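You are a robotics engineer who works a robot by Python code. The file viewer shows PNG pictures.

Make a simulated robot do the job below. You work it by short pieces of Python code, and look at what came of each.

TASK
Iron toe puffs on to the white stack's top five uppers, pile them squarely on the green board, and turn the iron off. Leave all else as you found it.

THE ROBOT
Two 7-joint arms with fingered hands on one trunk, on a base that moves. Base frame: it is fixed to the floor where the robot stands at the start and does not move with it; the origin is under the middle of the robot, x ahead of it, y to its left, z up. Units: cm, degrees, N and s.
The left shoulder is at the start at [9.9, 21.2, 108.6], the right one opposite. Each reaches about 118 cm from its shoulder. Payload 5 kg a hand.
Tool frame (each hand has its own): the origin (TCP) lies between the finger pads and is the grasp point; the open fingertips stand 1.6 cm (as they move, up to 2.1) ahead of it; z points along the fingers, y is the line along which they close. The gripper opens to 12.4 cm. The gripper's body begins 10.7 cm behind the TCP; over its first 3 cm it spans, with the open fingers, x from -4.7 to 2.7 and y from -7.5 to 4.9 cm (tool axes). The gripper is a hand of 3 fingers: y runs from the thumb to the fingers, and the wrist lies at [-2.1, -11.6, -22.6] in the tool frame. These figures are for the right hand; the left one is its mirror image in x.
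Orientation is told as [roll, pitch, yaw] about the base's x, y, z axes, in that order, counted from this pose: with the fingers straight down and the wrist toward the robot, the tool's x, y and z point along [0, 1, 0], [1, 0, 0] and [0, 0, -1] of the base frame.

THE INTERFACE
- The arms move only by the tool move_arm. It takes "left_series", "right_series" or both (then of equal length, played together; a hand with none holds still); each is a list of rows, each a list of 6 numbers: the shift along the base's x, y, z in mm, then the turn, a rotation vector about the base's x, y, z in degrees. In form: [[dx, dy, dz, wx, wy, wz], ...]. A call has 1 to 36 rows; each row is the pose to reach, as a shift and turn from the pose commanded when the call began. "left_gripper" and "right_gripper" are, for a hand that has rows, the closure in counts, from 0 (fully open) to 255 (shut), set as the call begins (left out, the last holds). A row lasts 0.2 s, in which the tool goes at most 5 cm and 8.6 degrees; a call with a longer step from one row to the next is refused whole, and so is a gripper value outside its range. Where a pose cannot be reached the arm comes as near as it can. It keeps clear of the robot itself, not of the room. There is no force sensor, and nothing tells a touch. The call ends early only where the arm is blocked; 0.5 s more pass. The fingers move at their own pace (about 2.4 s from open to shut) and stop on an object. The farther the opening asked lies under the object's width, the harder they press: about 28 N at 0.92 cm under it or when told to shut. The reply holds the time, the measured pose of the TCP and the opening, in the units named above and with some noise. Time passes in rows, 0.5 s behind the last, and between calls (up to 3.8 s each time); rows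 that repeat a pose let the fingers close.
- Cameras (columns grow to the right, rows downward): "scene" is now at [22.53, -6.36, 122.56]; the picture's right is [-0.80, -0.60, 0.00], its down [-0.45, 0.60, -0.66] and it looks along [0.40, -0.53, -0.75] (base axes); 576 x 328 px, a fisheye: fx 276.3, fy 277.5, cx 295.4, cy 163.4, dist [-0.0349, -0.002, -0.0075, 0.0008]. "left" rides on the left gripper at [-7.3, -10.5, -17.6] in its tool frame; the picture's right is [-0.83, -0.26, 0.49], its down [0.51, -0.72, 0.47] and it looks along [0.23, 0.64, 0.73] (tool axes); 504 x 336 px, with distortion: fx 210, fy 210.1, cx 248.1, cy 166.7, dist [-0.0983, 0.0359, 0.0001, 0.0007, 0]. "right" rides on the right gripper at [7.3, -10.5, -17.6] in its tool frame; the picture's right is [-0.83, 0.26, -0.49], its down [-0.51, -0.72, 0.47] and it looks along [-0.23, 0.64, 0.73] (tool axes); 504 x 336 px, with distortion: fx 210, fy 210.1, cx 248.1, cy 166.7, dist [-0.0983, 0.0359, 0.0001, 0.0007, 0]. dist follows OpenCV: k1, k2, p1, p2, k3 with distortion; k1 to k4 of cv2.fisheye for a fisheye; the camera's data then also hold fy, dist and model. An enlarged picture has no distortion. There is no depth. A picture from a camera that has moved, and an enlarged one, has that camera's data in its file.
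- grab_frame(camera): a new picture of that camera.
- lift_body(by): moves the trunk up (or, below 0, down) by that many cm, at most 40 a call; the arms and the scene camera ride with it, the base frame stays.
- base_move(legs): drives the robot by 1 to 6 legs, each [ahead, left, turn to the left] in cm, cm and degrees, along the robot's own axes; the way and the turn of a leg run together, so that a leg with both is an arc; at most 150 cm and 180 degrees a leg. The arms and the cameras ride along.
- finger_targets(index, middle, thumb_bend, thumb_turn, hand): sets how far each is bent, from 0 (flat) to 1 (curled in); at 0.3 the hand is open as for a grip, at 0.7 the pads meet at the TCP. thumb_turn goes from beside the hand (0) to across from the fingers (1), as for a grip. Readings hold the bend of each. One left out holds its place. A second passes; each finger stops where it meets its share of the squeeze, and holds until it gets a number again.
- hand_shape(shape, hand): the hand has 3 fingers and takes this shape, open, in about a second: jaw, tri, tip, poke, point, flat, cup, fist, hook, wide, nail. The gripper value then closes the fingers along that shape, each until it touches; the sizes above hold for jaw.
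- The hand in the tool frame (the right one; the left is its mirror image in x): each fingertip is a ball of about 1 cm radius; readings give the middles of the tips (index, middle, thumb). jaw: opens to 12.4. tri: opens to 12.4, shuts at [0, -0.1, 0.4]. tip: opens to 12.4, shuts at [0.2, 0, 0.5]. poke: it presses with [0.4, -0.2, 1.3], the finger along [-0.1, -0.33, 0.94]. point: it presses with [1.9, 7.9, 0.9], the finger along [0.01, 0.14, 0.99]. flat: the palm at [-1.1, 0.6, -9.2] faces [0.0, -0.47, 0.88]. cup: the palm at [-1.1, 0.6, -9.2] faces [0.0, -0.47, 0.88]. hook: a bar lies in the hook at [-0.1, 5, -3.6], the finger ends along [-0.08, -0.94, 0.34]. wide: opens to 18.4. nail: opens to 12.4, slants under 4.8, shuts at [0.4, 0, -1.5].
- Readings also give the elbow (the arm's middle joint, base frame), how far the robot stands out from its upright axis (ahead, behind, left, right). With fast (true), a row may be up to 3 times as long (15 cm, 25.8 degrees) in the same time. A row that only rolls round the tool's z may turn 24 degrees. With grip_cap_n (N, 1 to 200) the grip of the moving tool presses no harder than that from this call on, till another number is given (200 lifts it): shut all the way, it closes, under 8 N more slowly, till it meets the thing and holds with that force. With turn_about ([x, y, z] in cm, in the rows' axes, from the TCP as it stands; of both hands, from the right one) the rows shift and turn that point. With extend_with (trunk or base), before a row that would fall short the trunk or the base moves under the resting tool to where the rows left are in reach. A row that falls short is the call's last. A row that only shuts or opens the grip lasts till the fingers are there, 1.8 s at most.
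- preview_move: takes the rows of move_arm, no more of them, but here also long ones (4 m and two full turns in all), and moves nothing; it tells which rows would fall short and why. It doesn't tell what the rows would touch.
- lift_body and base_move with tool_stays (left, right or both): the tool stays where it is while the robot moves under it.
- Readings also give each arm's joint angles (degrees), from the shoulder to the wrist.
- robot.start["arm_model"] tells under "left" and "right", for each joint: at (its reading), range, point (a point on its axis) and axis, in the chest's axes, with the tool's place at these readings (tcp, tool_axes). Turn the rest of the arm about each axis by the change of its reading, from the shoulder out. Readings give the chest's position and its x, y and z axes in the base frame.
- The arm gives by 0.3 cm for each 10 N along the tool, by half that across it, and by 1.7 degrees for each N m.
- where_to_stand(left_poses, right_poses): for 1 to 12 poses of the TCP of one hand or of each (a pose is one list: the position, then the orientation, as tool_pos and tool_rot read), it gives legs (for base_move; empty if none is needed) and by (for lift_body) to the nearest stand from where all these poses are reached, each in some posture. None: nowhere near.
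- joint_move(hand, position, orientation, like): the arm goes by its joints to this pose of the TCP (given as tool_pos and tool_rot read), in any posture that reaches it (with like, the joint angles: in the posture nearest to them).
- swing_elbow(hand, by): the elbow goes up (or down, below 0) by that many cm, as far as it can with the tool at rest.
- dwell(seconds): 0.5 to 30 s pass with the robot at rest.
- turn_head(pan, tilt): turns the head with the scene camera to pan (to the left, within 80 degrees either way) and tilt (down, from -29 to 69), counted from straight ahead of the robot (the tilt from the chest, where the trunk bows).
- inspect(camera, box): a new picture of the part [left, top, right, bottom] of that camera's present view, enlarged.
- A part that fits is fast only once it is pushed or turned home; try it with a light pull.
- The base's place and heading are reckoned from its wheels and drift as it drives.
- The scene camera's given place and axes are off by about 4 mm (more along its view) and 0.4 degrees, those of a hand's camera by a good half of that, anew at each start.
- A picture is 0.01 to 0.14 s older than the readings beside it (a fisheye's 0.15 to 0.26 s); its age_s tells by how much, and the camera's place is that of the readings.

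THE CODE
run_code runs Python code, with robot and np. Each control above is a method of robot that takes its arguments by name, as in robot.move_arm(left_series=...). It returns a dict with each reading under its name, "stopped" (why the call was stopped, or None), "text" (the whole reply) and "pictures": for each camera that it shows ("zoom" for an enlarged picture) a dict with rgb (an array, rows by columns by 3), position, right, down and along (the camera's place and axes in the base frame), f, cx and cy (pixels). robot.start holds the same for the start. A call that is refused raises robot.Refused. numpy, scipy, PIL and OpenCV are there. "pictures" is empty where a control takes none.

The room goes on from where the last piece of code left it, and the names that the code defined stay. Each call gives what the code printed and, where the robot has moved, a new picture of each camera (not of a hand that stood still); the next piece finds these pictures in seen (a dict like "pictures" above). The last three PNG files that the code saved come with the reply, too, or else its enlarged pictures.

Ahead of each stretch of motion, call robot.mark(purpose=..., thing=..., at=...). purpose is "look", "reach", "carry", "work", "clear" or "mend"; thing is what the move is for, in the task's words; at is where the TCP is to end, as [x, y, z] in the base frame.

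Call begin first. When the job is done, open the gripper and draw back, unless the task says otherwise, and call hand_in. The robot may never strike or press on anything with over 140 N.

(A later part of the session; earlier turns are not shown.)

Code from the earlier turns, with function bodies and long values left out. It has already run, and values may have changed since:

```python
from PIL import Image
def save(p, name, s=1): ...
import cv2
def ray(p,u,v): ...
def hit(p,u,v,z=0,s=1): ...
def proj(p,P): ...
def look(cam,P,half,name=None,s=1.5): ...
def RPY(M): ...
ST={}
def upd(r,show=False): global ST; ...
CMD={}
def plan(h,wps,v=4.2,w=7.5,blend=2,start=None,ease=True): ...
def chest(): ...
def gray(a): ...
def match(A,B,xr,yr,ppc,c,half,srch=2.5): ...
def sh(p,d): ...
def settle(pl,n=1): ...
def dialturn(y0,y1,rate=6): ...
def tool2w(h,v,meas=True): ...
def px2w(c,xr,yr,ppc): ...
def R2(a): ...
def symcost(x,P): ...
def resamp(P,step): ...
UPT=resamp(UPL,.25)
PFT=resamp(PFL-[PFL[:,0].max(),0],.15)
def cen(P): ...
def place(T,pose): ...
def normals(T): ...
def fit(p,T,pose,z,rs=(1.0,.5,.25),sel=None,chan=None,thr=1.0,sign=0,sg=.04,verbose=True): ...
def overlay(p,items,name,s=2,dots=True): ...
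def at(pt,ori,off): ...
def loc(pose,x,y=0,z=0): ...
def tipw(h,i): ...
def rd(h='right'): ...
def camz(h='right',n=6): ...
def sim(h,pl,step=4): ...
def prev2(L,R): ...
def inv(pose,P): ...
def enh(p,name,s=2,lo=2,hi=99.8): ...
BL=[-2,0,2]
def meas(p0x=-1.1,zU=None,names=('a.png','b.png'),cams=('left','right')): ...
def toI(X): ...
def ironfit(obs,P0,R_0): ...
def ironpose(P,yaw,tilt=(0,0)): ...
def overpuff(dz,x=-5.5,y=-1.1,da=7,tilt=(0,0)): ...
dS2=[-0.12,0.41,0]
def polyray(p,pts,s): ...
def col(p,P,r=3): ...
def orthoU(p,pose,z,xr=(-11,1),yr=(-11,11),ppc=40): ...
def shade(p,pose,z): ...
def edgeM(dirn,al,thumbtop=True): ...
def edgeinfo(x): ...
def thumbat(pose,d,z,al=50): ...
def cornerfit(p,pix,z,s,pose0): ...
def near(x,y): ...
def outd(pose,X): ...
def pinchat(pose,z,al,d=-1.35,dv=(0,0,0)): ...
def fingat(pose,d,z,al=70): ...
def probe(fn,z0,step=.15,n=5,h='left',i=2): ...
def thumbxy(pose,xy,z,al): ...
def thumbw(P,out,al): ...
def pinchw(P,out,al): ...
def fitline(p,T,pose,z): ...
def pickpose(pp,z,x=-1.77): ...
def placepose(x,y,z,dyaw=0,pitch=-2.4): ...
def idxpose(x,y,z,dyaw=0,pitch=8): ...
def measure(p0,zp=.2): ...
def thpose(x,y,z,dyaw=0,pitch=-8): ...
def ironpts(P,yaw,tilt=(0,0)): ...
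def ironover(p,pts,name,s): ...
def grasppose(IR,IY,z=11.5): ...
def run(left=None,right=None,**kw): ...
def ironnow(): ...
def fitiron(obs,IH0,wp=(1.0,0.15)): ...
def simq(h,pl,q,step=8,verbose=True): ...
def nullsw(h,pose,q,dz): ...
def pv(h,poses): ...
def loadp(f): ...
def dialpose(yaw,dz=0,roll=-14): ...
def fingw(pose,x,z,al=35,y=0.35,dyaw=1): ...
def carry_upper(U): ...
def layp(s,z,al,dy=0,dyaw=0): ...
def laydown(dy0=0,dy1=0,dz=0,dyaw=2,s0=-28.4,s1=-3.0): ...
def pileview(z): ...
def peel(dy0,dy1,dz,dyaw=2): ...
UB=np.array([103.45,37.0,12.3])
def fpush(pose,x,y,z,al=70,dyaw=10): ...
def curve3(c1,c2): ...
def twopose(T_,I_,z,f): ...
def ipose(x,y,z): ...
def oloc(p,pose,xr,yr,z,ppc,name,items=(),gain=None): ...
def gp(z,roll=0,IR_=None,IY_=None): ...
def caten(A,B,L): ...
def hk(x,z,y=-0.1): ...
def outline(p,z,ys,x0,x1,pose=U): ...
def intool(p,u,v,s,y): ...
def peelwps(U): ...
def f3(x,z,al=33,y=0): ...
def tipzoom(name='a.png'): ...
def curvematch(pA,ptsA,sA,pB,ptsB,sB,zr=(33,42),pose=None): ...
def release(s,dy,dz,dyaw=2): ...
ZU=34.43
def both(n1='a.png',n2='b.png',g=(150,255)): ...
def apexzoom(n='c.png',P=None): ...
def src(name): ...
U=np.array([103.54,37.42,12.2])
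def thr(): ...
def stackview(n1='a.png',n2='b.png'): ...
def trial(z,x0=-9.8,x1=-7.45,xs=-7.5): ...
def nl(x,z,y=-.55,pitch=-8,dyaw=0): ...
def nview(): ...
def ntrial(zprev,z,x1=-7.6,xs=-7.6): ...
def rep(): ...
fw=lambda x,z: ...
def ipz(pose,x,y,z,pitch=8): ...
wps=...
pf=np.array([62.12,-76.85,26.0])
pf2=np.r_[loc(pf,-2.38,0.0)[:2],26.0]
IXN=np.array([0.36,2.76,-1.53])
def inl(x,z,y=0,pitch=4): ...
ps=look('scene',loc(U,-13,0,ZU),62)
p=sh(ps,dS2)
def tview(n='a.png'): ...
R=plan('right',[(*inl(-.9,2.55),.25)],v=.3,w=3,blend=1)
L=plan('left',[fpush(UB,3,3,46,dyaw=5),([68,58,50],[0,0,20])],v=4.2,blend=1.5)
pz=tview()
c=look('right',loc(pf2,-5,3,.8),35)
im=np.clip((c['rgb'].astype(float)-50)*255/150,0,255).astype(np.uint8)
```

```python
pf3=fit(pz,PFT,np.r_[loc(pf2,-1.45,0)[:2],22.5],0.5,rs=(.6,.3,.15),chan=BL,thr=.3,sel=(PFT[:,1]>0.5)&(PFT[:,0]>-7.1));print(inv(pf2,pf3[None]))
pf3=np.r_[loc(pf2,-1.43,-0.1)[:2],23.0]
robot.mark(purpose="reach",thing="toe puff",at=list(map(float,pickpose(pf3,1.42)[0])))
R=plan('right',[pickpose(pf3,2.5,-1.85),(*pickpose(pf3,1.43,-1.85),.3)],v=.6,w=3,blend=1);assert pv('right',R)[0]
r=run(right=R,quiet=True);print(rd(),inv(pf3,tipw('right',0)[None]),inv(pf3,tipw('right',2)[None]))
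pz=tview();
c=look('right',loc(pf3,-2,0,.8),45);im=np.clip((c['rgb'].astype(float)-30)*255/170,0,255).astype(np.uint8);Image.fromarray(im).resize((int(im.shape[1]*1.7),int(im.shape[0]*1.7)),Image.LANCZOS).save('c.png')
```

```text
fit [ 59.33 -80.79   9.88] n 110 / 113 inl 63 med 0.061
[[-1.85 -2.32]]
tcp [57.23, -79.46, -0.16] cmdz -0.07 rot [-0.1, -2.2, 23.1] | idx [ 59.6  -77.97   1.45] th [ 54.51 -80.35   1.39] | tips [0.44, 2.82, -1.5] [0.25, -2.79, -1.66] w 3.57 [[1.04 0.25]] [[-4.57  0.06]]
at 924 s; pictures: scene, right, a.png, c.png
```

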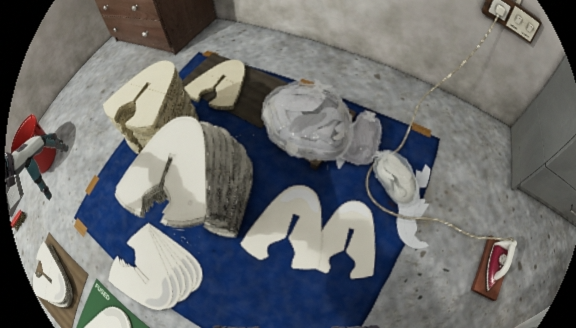

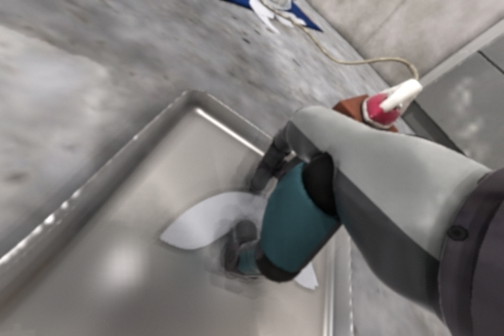

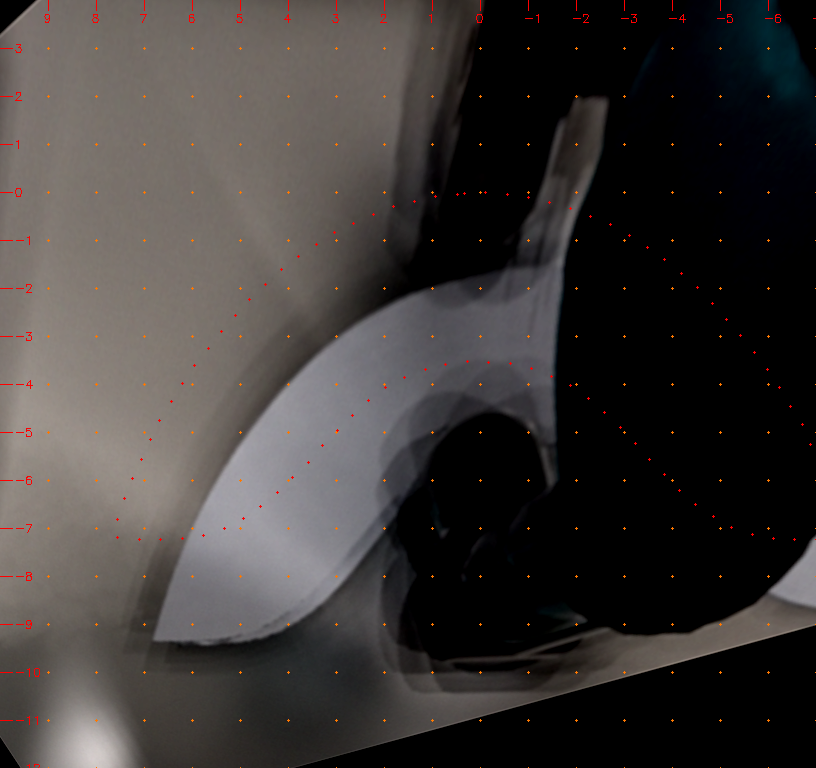

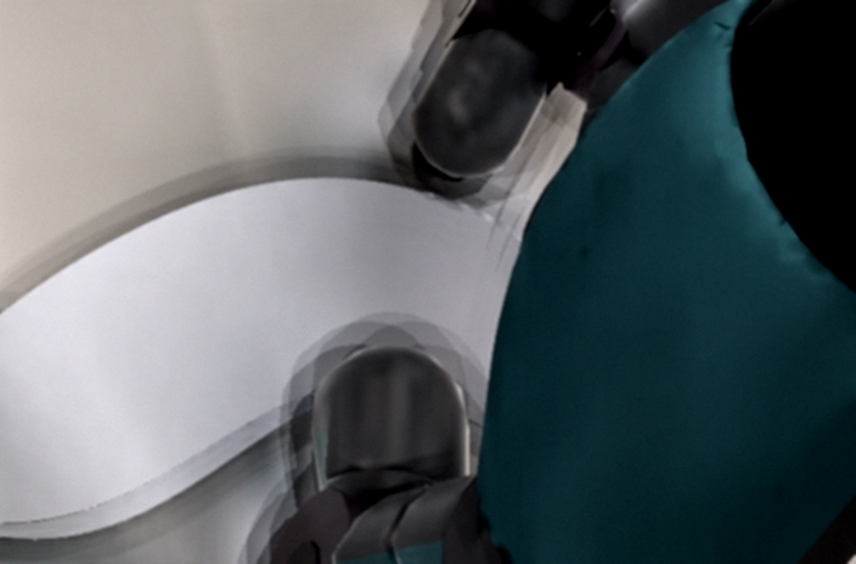

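```python
r=run(right=[R[-1]]*6,rg=255,grip_cap_n=5,quiet=True);print(rd())
pz=tview();save(pz,'b.png',1.7)
c=look('right',loc(pf3,-2,0,.8),55);im=np.clip((c['rgb'].astype(float)-30)*255/190,0,255).astype(np.uint8);Image.fromarray(im).resize((int(im.shape[1]*1.7),int(im.shape[0]*1.7)),Image.LANCZOS).save('c.png')
```

```text
tcp [57.13, -79.48, 0.01] cmdz -0.07 rot [-0.1, -2.2, 23.1] | idx [ 57.45 -78.67   1.46] th [ 55.57 -79.76   1.56] | tips [0.62, 0.67, -1.43] [0.35, -1.49, -1.61] w 0.02
at 926 s; pictures: scene, right, a.png, b.png, c.png
```

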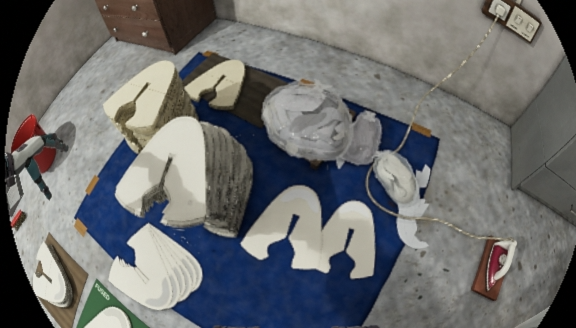

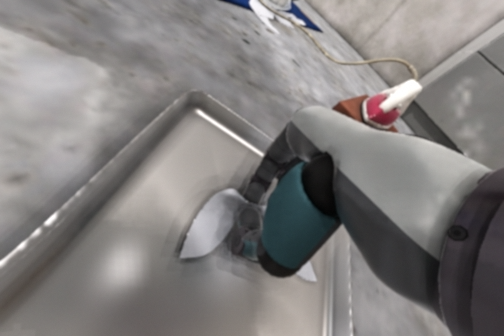

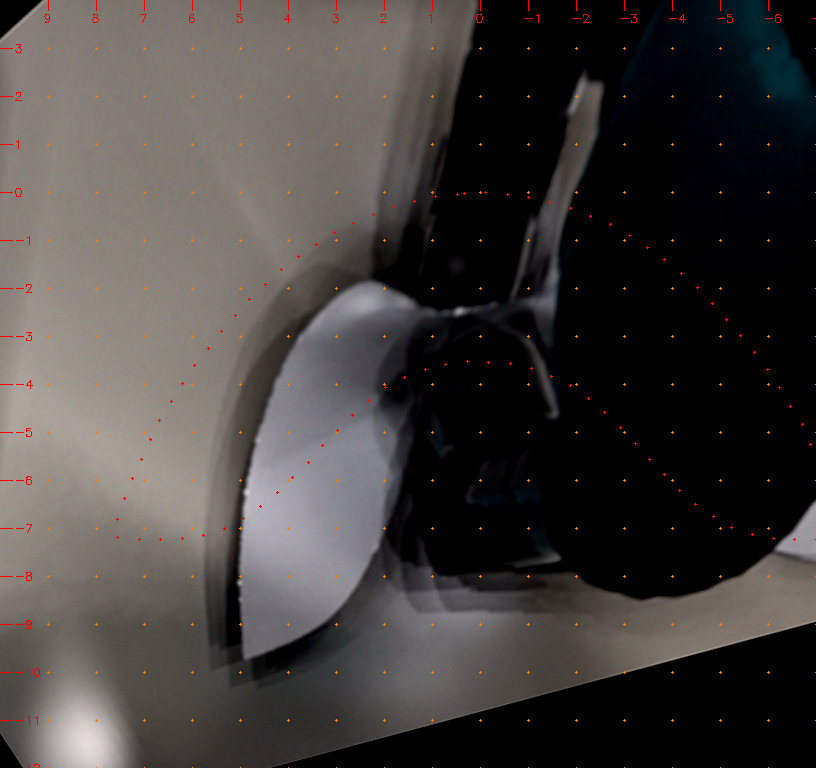

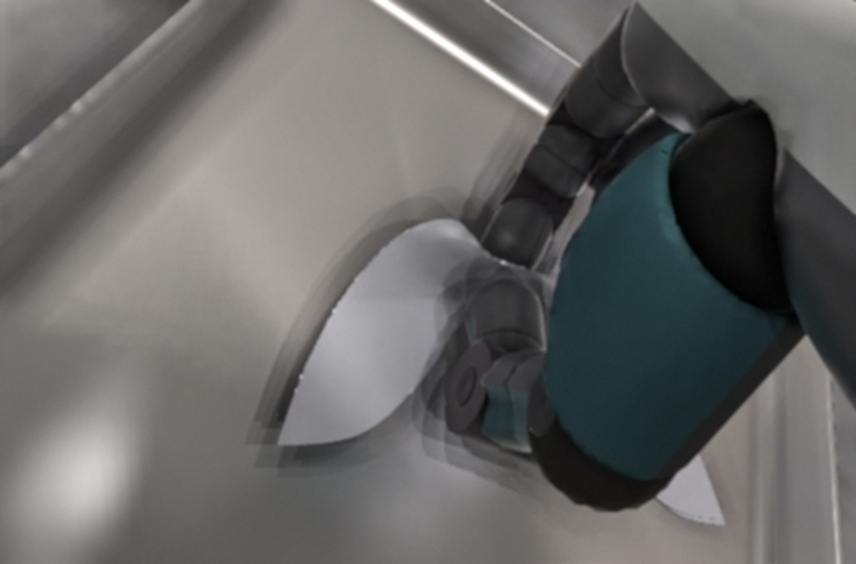

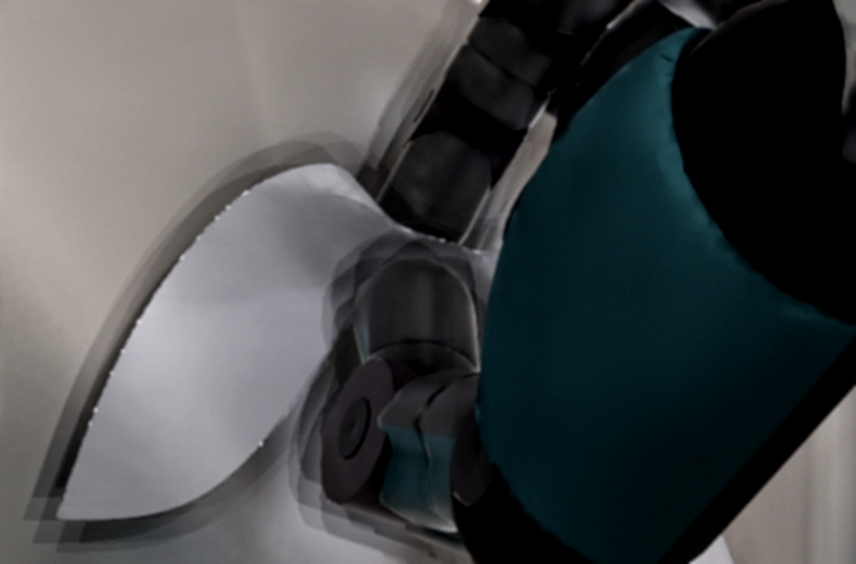

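```python
robot.mark(purpose="mend",thing="toe puff",at=list(map(float,pickpose(pf3,4.0)[0])))
R=[pickpose(pf3,1.5,-1.85)]*3+plan('right',[pickpose(pf3,4.2,-1.85)],v=.8,blend=1,start=pickpose(pf3,1.5,-1.85))
r=run(right=R,rg=170,grip_cap_n=8,quiet=True);print(rd())
pz=look('right',loc(pf2,-5,0,.5),105)
oloc(pz,pf2,(-13,4),(-10,10),.5,42,'a.png',[(PFT,(255,0,0))],gain=(60,230));save(pz,'b.png',1.7)
c=look('right',loc(pf3,-4,3.5,.8),45);im=np.clip((c['rgb'].astype(float)-30)*255/190,0,255).astype(np.uint8);Image.fromarray(im).resize((int(im.shape[1]*1.7),int(im.shape[0]*1.7)),Image.LANCZOS).save('c.png')
```

```text
tcp [57.26, -79.46, 2.21] cmdz 2.70 rot [-0.1, -2.6, 22.6] | idx [ 59.8  -78.04   3.85] th [ 54.23 -80.37   3.62] | tips [0.33, 2.96, -1.51] [0.32, -3.08, -1.55] w 4.10
at 929 s; pictures: scene, right, a.png, b.png, c.png
```

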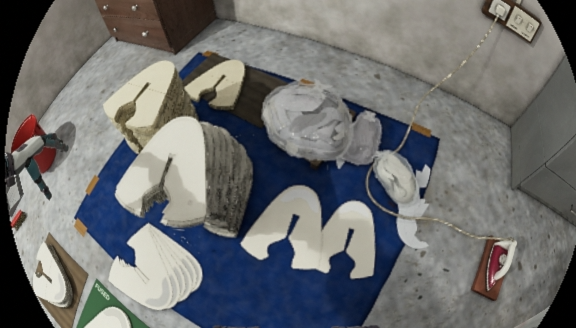

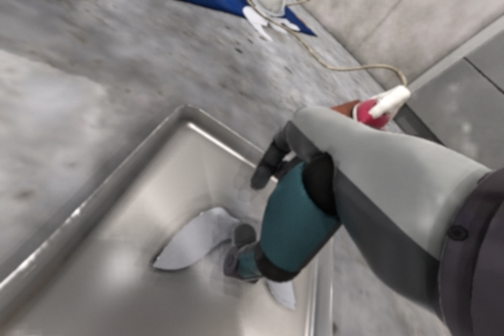

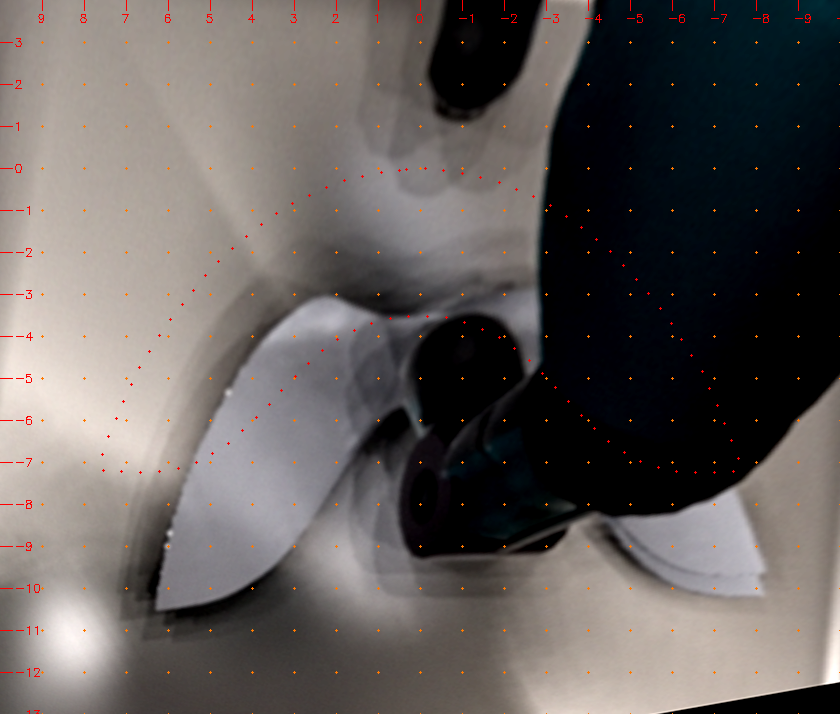

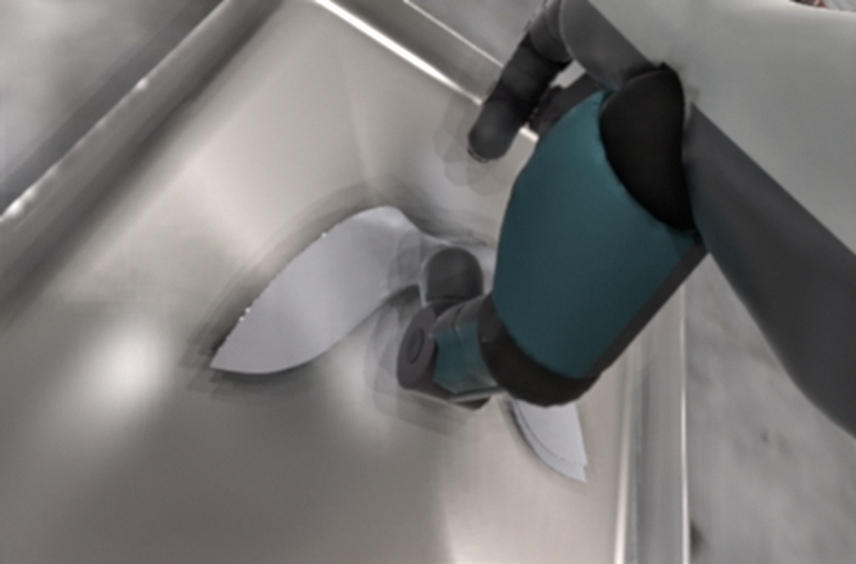

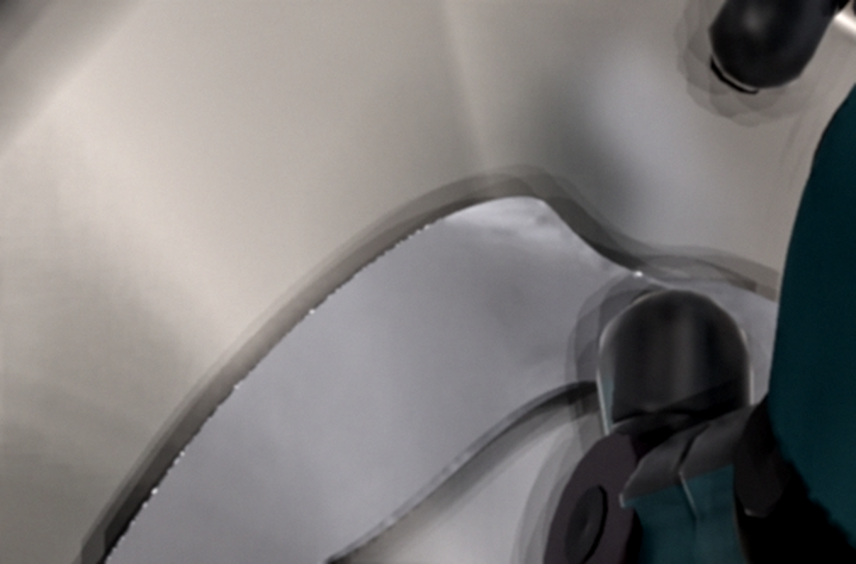

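```python
Tl=np.array([-10.3,-6.9]);Il=np.array([-6.2,-5.2])
f0=np.array([[0.7,2.2,.8],[0,0,0],[0,-2.25,.75]])
def twop(Tl,Il,zt,zi,f):
    T_=loc(pf2,*Tl)[:2];I_=loc(pf2,*Il)[:2];v=I_-T_;d=f[0]-f[2]
    yaw=np.degrees(np.arctan2(v[1],v[0])-np.arctan2(d[0],d[1]))
    pitch=-np.degrees(np.arctan2(d[2],d[1]))-np.degrees(np.arctan2(zi-zt,d[1]))
    return at(np.r_[T_,zt],[0,pitch,yaw],f[2])
robot.mark(purpose="mend",thing="toe puff",at=list(map(float,twop(Tl,Il,1.15,1.3,f0)[0])))
R=plan('right',[twop(Tl+[1,2],Il+[1,2],6.5,6.5,f0)],v=2,w=6,blend=1)
R2_=plan('right',[twop(Tl,Il,3.0,3.1,f0)],v=.8,w=6,blend=1,start=R[-1])
ok,rr=pv('right',R+R2_+plan('right',[twop(Tl,Il,1.1,1.3,f0)],start=R2_[-1]));print(ok,RPY(R[-1][1]),rr['text'][:200]);assert ok
r=run(right=R,quiet=True)
pzA=look('right',loc(pf2,-5,-1,.5),100)
r=upd(robot.hand_shape(shape='tip',hand='right'));print(ST['right_fingertips'])
r=run(right=R2_+[R2_[-1]]*3,rg=205,grip_cap_n=12,quiet=True);print(rd(),ST['right_bend'],ST['right_fingertips'])
print(inv(pf2,tipw('right',2)[None]),inv(pf2,tipw('right',0)[None]))
pz=look('right',loc(pf2,-7,-3,.5),100)
oloc(pz,pf2,(-14,3),(-12,8),.5,42,'a.png',[],gain=(60,230));save(pz,'b.png',1.7)
oloc(pzA,pf2,(-14,3),(-12,8),.5,42,'c.png',[],gain=(60,230))
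```

```text
True [-0.   -0.64 39.58] every row is in reach
right fingertips at the last pose, as now bent (base frame): [[57.3, -84.9, 3.4], [55.5, -88.6, 7.4], [52.6, -88.9, 3.1]]
[[0.06, 6.8, 0.48], [-1.33, -0.47, -5.62], [0.19, -7.05, 0.36]]
tcp [55.36, -87.02, 3.38] cmdz 3.83 rot [0.1, -2.1, 39.4] | idx [ 56.62 -85.78   3.05] th [ 53.74 -88.34   2.99] | tips [0.16, 1.75, 0.39] [0.01, -2.1, 0.31] w 2.46 [0.64, 0.93, 0.62, 1.0] [[0.16, 1.75, 0.39], [-1.3, -0.53, -5.77], [0.01, -2.1, 0.31]]
[[-10.19  -6.65]] [[-6.48 -5.61]]
at 934 s; pictures: scene, right, a.png, b.png, c.png
```

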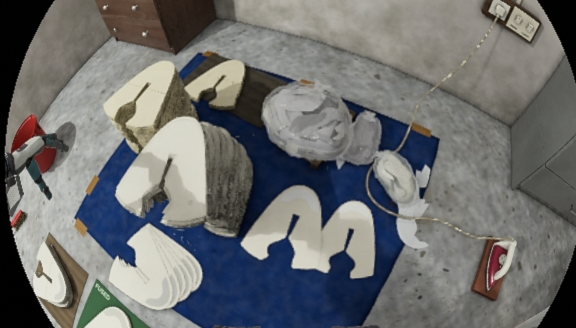

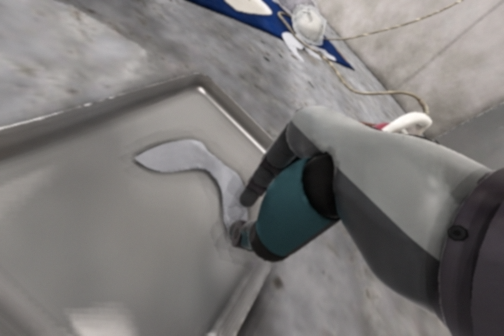

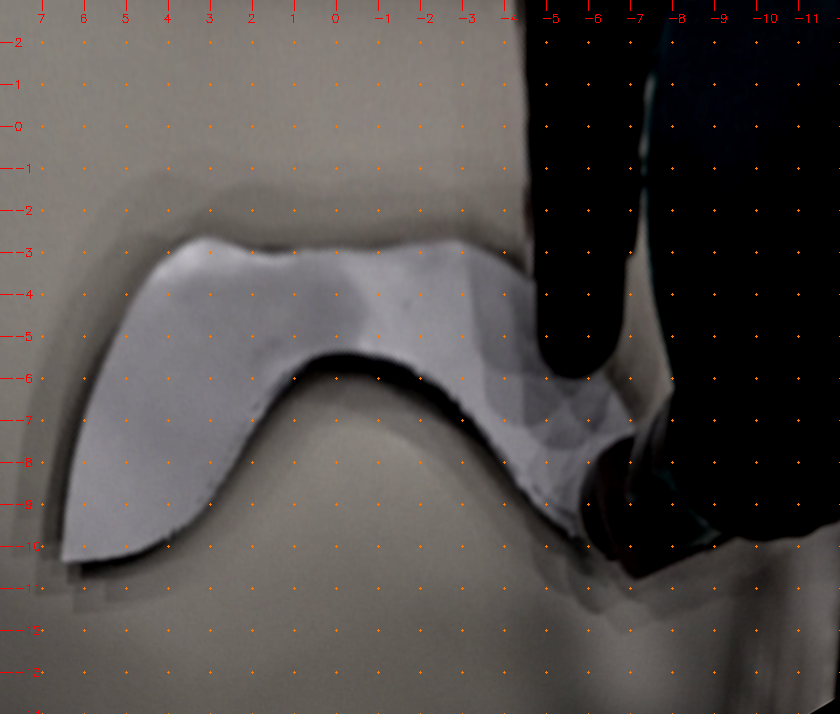

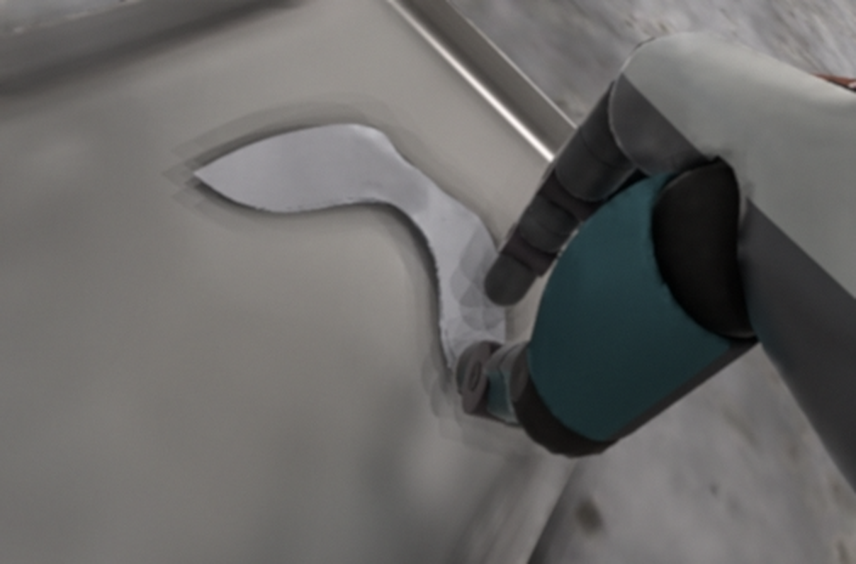

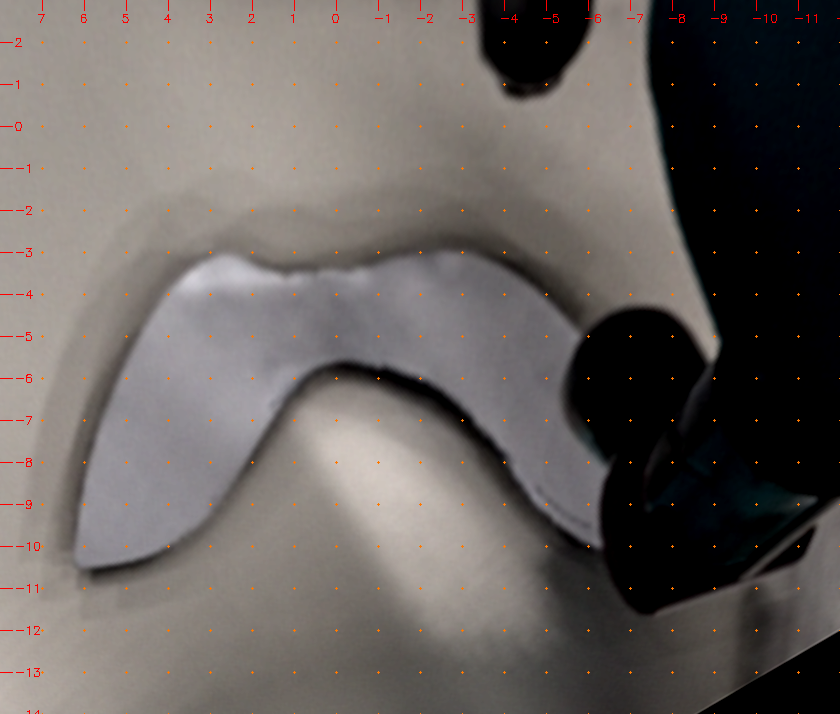

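```python
c=look('right',(tipw('right',0)+tipw('right',2))/2-[0,0,1],36)
im=np.clip((c['rgb'].astype(float)-20)*255/170,0,255).astype(np.uint8);s_=1.8;im=np.array(Image.fromarray(im).resize((int(im.shape[1]*s_),int(im.shape[0]*s_)),Image.LANCZOS))
for i in (0,2):
    X=tipw('right',i);u,v=(proj(c,X)[0]+.5)*s_-.5;rad=c['f']*0.95/((X-np.array(c['position']))@np.array(c['along']))*s_
    cv2.circle(im,(int(u),int(v)),int(rad),(0,255,0),1);cv2.circle(im,(int(u),int(v)),2,(0,255,0),-1)
    G=X.copy();G[2]=.5;u,v=(proj(c,G)[0]+.5)*s_-.5;cv2.circle(im,(int(u),int(v)),3,(255,0,0),-1)
for pts,col in (([(-9.68,-7.6),(-9.65,-6.8),(-9.4,-6.0),(-8.9,-5.2)],(255,255,0)),([(-10.18,-8.1),(-10.15,-7.0),(-9.9,-6.1),(-9.3,-5.3)],(0,200,255))):
    for x,y in pts:
        u,v=(proj(c,loc(pf2,x,y,.5))[0]+.5)*s_-.5;cv2.circle(im,(int(u),int(v)),2,col,-1)
Image.fromarray(im).save('a.png')
```

```text
at 934 s; pictures: a.png
```

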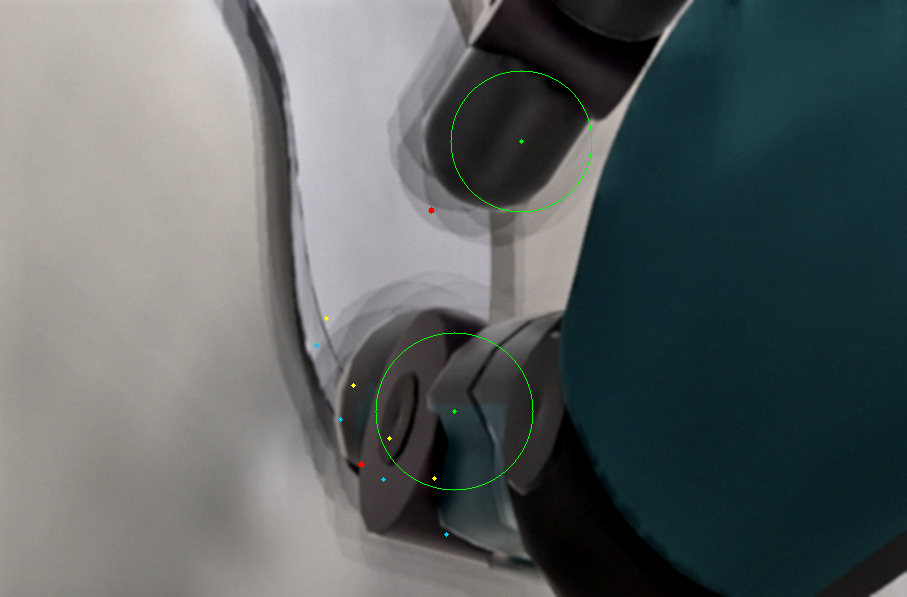

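```python
g=inv(pf2,hit(c,339,455,.5,1.8)[None])[0];print(g)
T0=inv(pf2,tipw('right',2)[None])[0];f=np.array(ST['right_fingertips'])
Tl=T0+(np.array([-10.25,-7.0])-g);Il=Tl+[3.6,1.5];print(T0,Tl)
R=plan('right',[twop(Tl,Il,2.3,2.45,f),(*twop(Tl,Il,1.2,1.35,f),.3)],v=.5,w=4,blend=1);assert pv('right',R)[0]
r=run(right=R,quiet=True);print(rd(),ST['right_bend'],inv(pf2,tipw('right',2)[None]),inv(pf2,tipw('right',0)[None]))
c=look('right',(tipw('right',0)+tipw('right',2))/2-[0,0,1],40)
im=np.clip((c['rgb'].astype(float)-20)*255/170,0,255).astype(np.uint8);Image.fromarray(im).resize((int(im.shape[1]*1.7),int(im.shape[0]*1.7)),Image.LANCZOS).save('c.png')
pz=look('right',loc(pf2,-7,-1,.5),105)
oloc(pz,pf2,(-14,3),(-12,8),.5,42,'a.png',[],gain=(60,230))
```

```text
[-10.29  -6.33]
[-10.19  -6.65] [-10.15  -7.32]
tcp [55.31, -87.73, 2.14] cmdz 1.63 rot [0.3, -2.9, 46.0] | idx [ 56.59 -86.06   1.82] th [ 53.85 -89.05   1.72] | tips [0.24, 2.07, 0.43] [0.13, -1.98, 0.32] w 2.44 [0.62, 0.93, 0.62, 1.0] [[-10.4   -7.34]] [[-6.63 -5.85]]
at 936 s; pictures: scene, right, c.png, a.png
```

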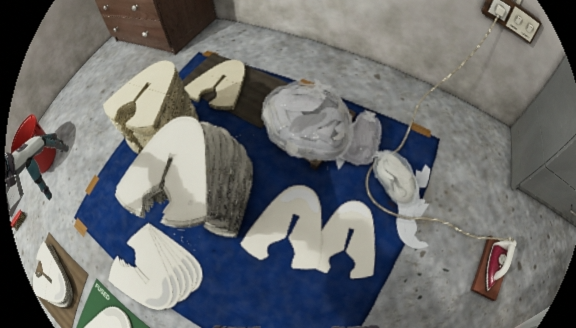

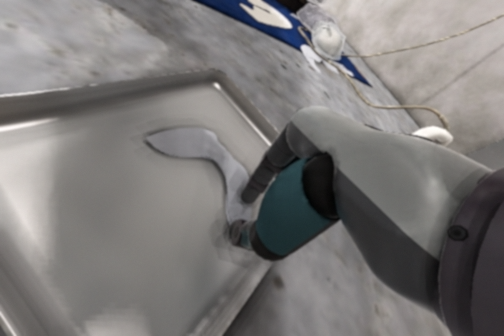

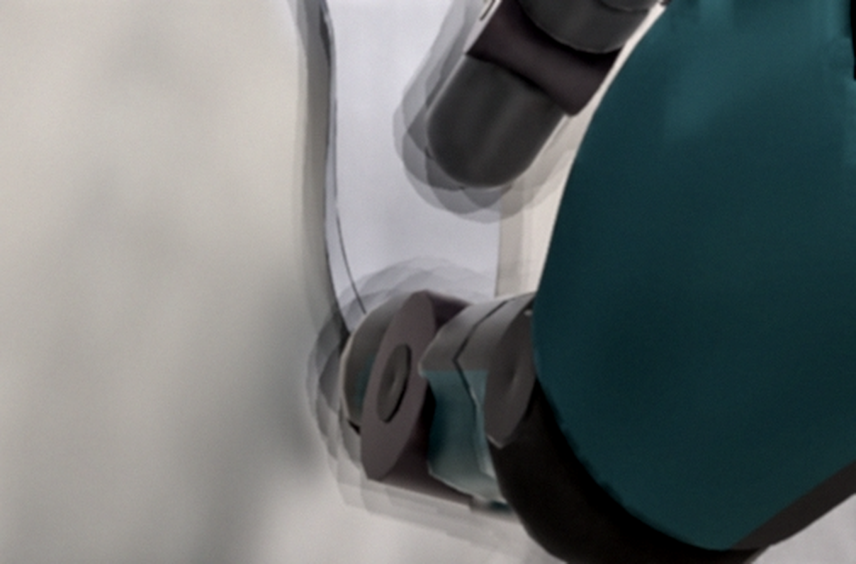

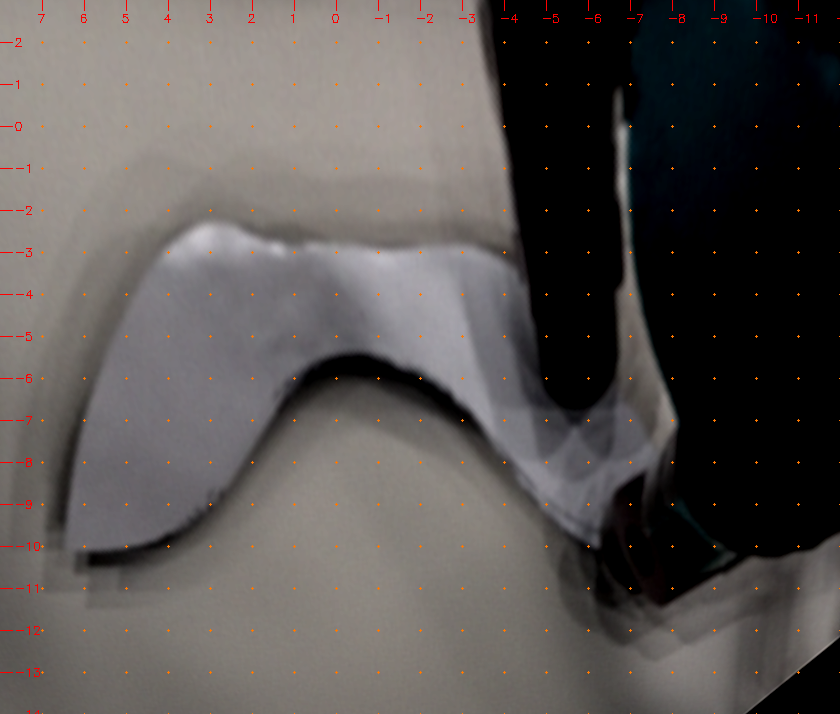

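```python
T1=Tl+[.42,0.05];I1=T1+[3.6,1.6]
R=plan('right',[(*twop(Tl,Il,2.5,2.7,f),.6),(*twop(T1,I1,2.5,2.7,f),.4),(*twop(T1,I1,1.35,1.58,f),.3)],v=.5,w=4,blend=1);assert pv('right',R)[0]
r=run(right=R,quiet=True);print(rd(),ST['right_bend'],inv(pf2,tipw('right',2)[None]),inv(pf2,tipw('right',0)[None]))
c=look('right',(tipw('right',0)+tipw('right',2))/2-[0,0,1],40)
im=np.clip((c['rgb'].astype(float)-20)*255/170,0,255).astype(np.uint8);Image.fromarray(im).resize((int(im.shape[1]*1.7),int(im.shape[0]*1.7)),Image.LANCZOS).save('c.png')
r=upd(robot.finger_targets(index=.40,hand='right'));print(rd(),ST['right_bend'])
pz=look('right',loc(pf2,-6,-1,.5),110)
oloc(pz,pf2,(-14,4),(-12,9),.5,40,'a.png',[],gain=(60,230));save(pz,'b.png',1.7)
```

```text
tcp [55.65, -87.13, 2.23] cmdz 1.83 rot [0.2, -4.3, 47.3] | idx [ 56.89 -85.43   1.96] th [ 54.2  -88.83   1.76] | tips [0.24, 2.07, 0.43] [-0.09, -2.26, 0.3] w 2.63 [0.62, 0.93, 0.62, 1.0] [[-9.99 -7.3 ]] [[-6.08 -5.42]]
tcp [55.62, -87.14, 2.18] cmdz 1.83 rot [0.3, -4.1, 47.4] | idx [ 58.22 -83.22   1.74] th [ 54.17 -88.84   1.72] | tips [0.74, 4.6, 0.77] [-0.09, -2.26, 0.3] w 5.43 [0.45, 0.93, 0.61, 1.0]
at 939 s; pictures: scene, right, c.png, a.png, b.png
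```

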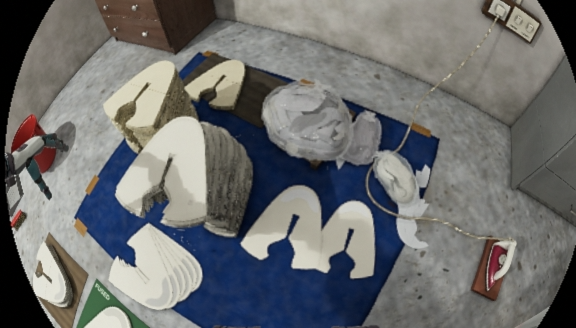

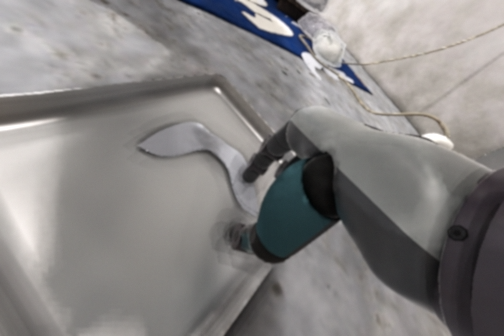

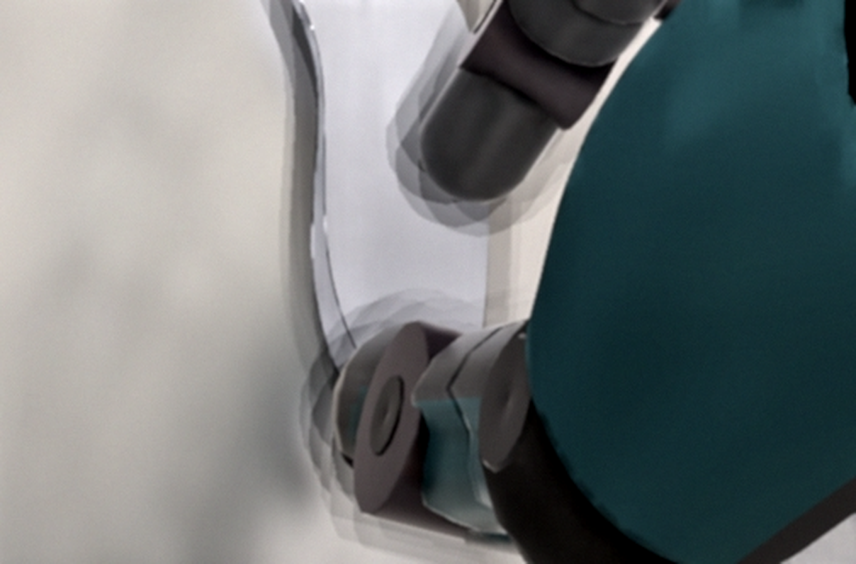

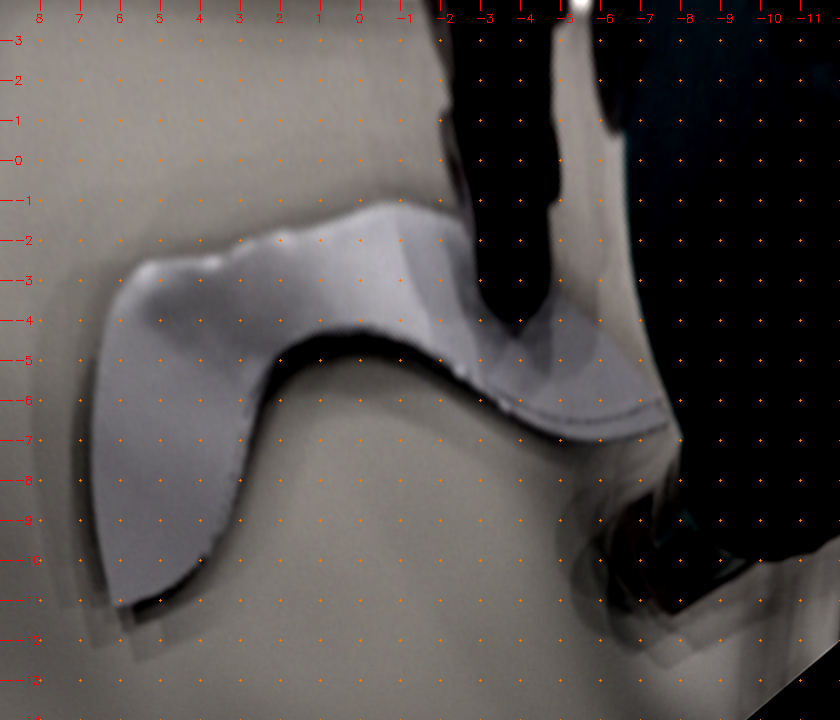

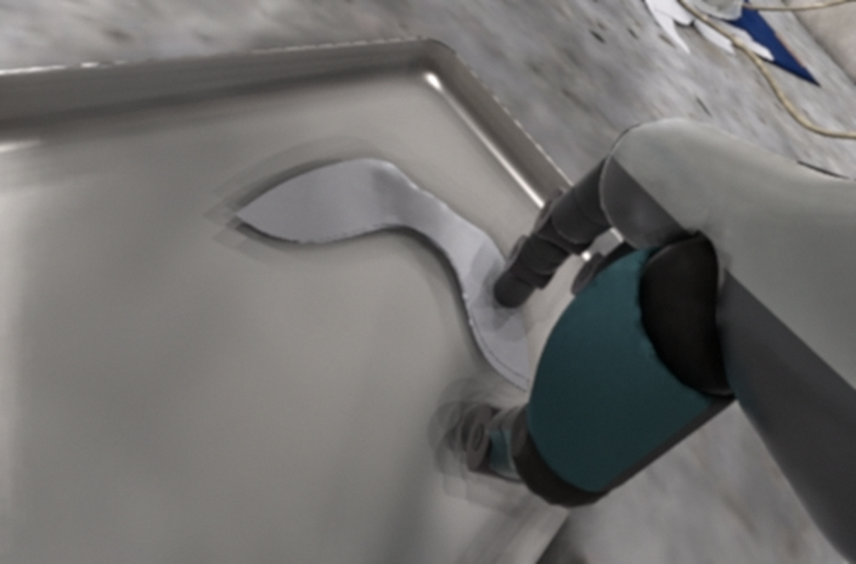

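```python
T2=np.array([-6.42,-6.55]);I2=T2+[2.95,3.2]
f=np.array(ST['right_fingertips']);f2=f.copy();f2[0]=[.3,2.1,.45]
P,M=CMD['right']
R=plan('right',[(P+[0,0,1.8],M,.7),twop(T2,I2,3.4,3.9,f2)],v=1.2,w=6,blend=1)
ok,rr=pv('right',R+plan('right',[twop(T2,I2,1.3,1.6,f2)],start=R[-1]));print(ok,RPY(R[-1][1]),rr['text'][:200]);assert ok
r=run(right=R,quiet=True)
r=upd(robot.finger_targets(index=.63,hand='right'));print(rd(),ST['right_bend'],inv(pf2,tipw('right',2)[None]),inv(pf2,tipw('right',0)[None]))
pz=look('right',loc(pf2,-5,-1,.5),105)
oloc(pz,pf2,(-14,4),(-12,9),.5,40,'a.png',[],gain=(60,230))
c=look('right',(tipw('right',0)+tipw('right',2))/2-[0,0,1],40)
im=np.clip((c['rgb'].astype(float)-20)*255/170,0,255).astype(np.uint8);Image.fromarray(im).resize((int(im.shape[1]*1.7),int(im.shape[0]*1.7)),Image.LANCZOS).save('c.png')
```

```text
True [ 0.   -8.51 68.22] every row is in reach
right fingertips at the last pose, as now bent (base frame): [[59.0, -78.9, 1.7], [58.5, -85.8, 7.1], [56.8, -86.5, 1.0]]
tcp [57.7, -84.48, 3.6] cmdz 4.03 rot [-0.1, -8.7, 68.0] | idx [ 58.23 -80.9    3.58] th [ 56.82 -86.56   2.93] | tips [0.85, 3.48, 0.55] [0.04, -2.33, 0.32] w 4.35 [0.53, 0.93, 0.61, 1.0] [[-6.64 -6.4 ]] [[-2.89 -1.93]]
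at 943 s; pictures: scene, right, a.png, c.png
```

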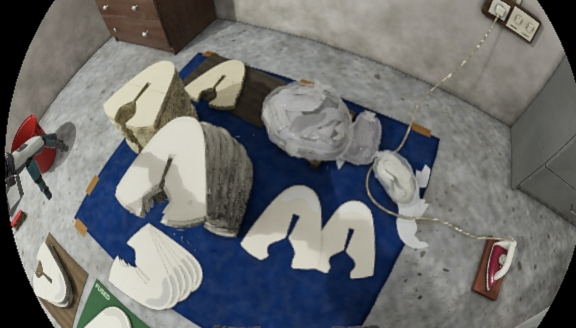

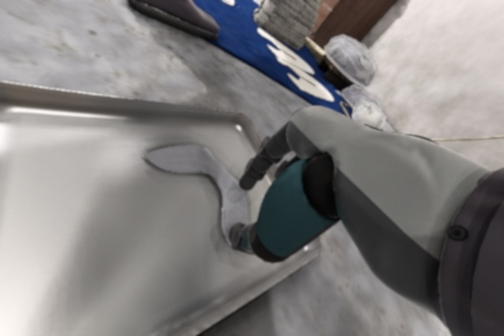

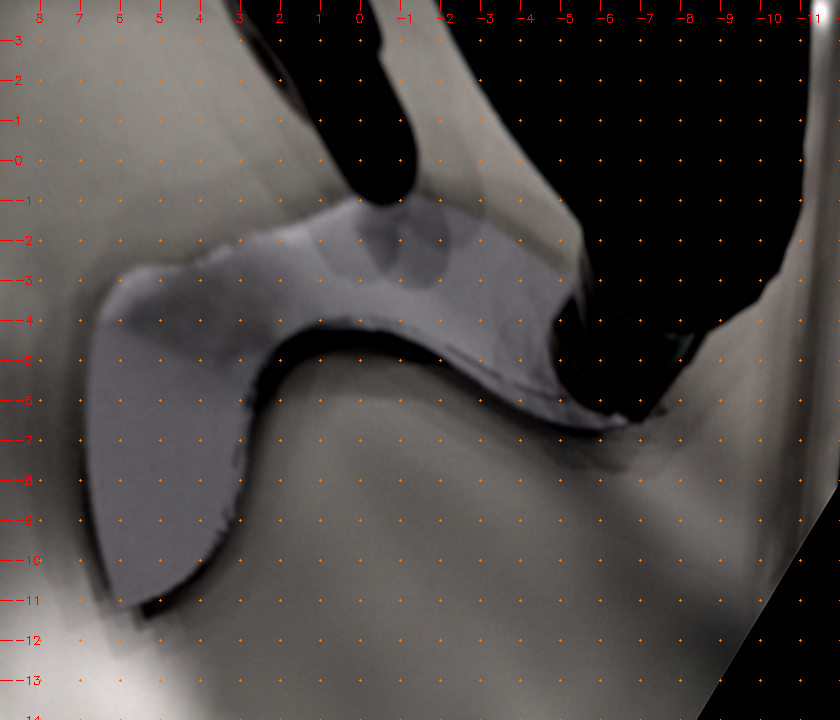

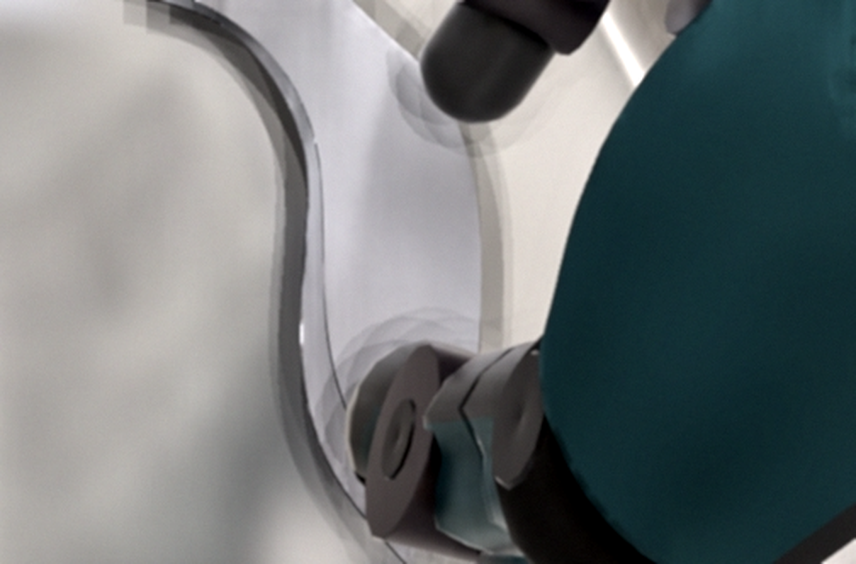

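```python
def ballground(c,u,v,s,i=2):
    X=tipw('right',i);o=np.array(c['position']);dep=(X-o)@np.array(c['along'])
    o,d=ray(c,(u+.5)/s-.5,(v+.5)/s-.5);Y=o+d*dep/(d@np.array(c['along']));return inv(pf2,Y[None])[0].round(2),Y[2].round(2),round(c['f']*s/dep,1)
print('thumb',ballground(c,416,432,1.7),inv(pf2,tipw('right',2)[None]),tipw('right',2)[2]);print('index',ballground(c,481,62,1.7,0),inv(pf2,tipw('right',0)[None]),tipw('right',0)[2])
for z in (.6,.9):
    print(z,'lower',[inv(pf2,hit(c,u,v,z,1.7)[None])[0].round(2) for u,v in ((304,380),(315,440),(340,487),(363,515),(405,560))])
    print(z,'top',[inv(pf2,hit(c,u,v,z,1.7)[None])[0].round(2) for u,v in ((325,290),(331,360),(346,408))])
print(inv(pf2,np.array(c['position'])[None]),c['position'][2])
```

```text
thumb (array([-6.78, -6.26]), np.float64(2.84), np.float64(72.1)) [[-6.64 -6.4 ]] 2.9311757169682036
index (array([-2.87, -1.57]), np.float64(3.78), np.float64(60.9)) [[-2.89 -1.93]] 3.5812503853174547
0.6 lower [array([-6.51, -4.59]), array([-6.81, -5.47]), array([-6.79, -6.24]), array([-6.65, -6.75]), array([-6.35, -7.59])]
0.6 top [array([-5.39, -3.4 ]), array([-5.91, -4.47]), array([-6.06, -5.24])]
0.9 lower [array([-6.72, -4.64]), array([-7.01, -5.51]), array([-6.99, -6.27]), array([-6.85, -6.77]), array([-6.56, -7.6 ])]
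0.9 top [array([-5.61, -3.47]), array([-6.12, -4.53]), array([-6.27, -5.28])]
[[-19.41  -7.92]] 19.7
at 943 s; pictures: none, as the robot has not moved
```

```python
f=np.array(ST['right_fingertips']);f[2]=f2[2]
T3=T2+[.15,0];I3=T3+[3.9,4.35]
R=plan('right',[twop(T3,I3,2.4,2.8,f),(*twop(T3,I3,1.3,1.62,f),.3)],v=.5,w=4,blend=1);assert pv('right',R)[0]
r=run(right=R,quiet=True);print(rd(),ST['right_bend'],inv(pf2,tipw('right',2)[None]),inv(pf2,tipw('right',0)[None]))
c=look('right',(tipw('right',0)+tipw('right',2))/2-[0,0,1],44)
im=np.clip((c['rgb'].astype(float)-20)*255/170,0,255).astype(np.uint8);Image.fromarray(im).resize((int(im.shape[1]*1.7),int(im.shape[0]*1.7)),Image.LANCZOS).save('c.png')
c_old=c;ST_old=dict(ST)
```

```text
tcp [57.75, -84.67, 2.13] cmdz 1.82 rot [0.2, -5.3, 64.7] | idx [ 57.81 -82.34   1.77] th [ 56.91 -86.34   1.69] | tips [0.94, 2.09, 0.56] [0.05, -1.9, 0.27] w 2.55 [0.63, 0.93, 0.62, 1.0] [[-6.46 -6.24]] [[-3.9  -3.04]]
at 945 s; pictures: scene, right, c.png
```

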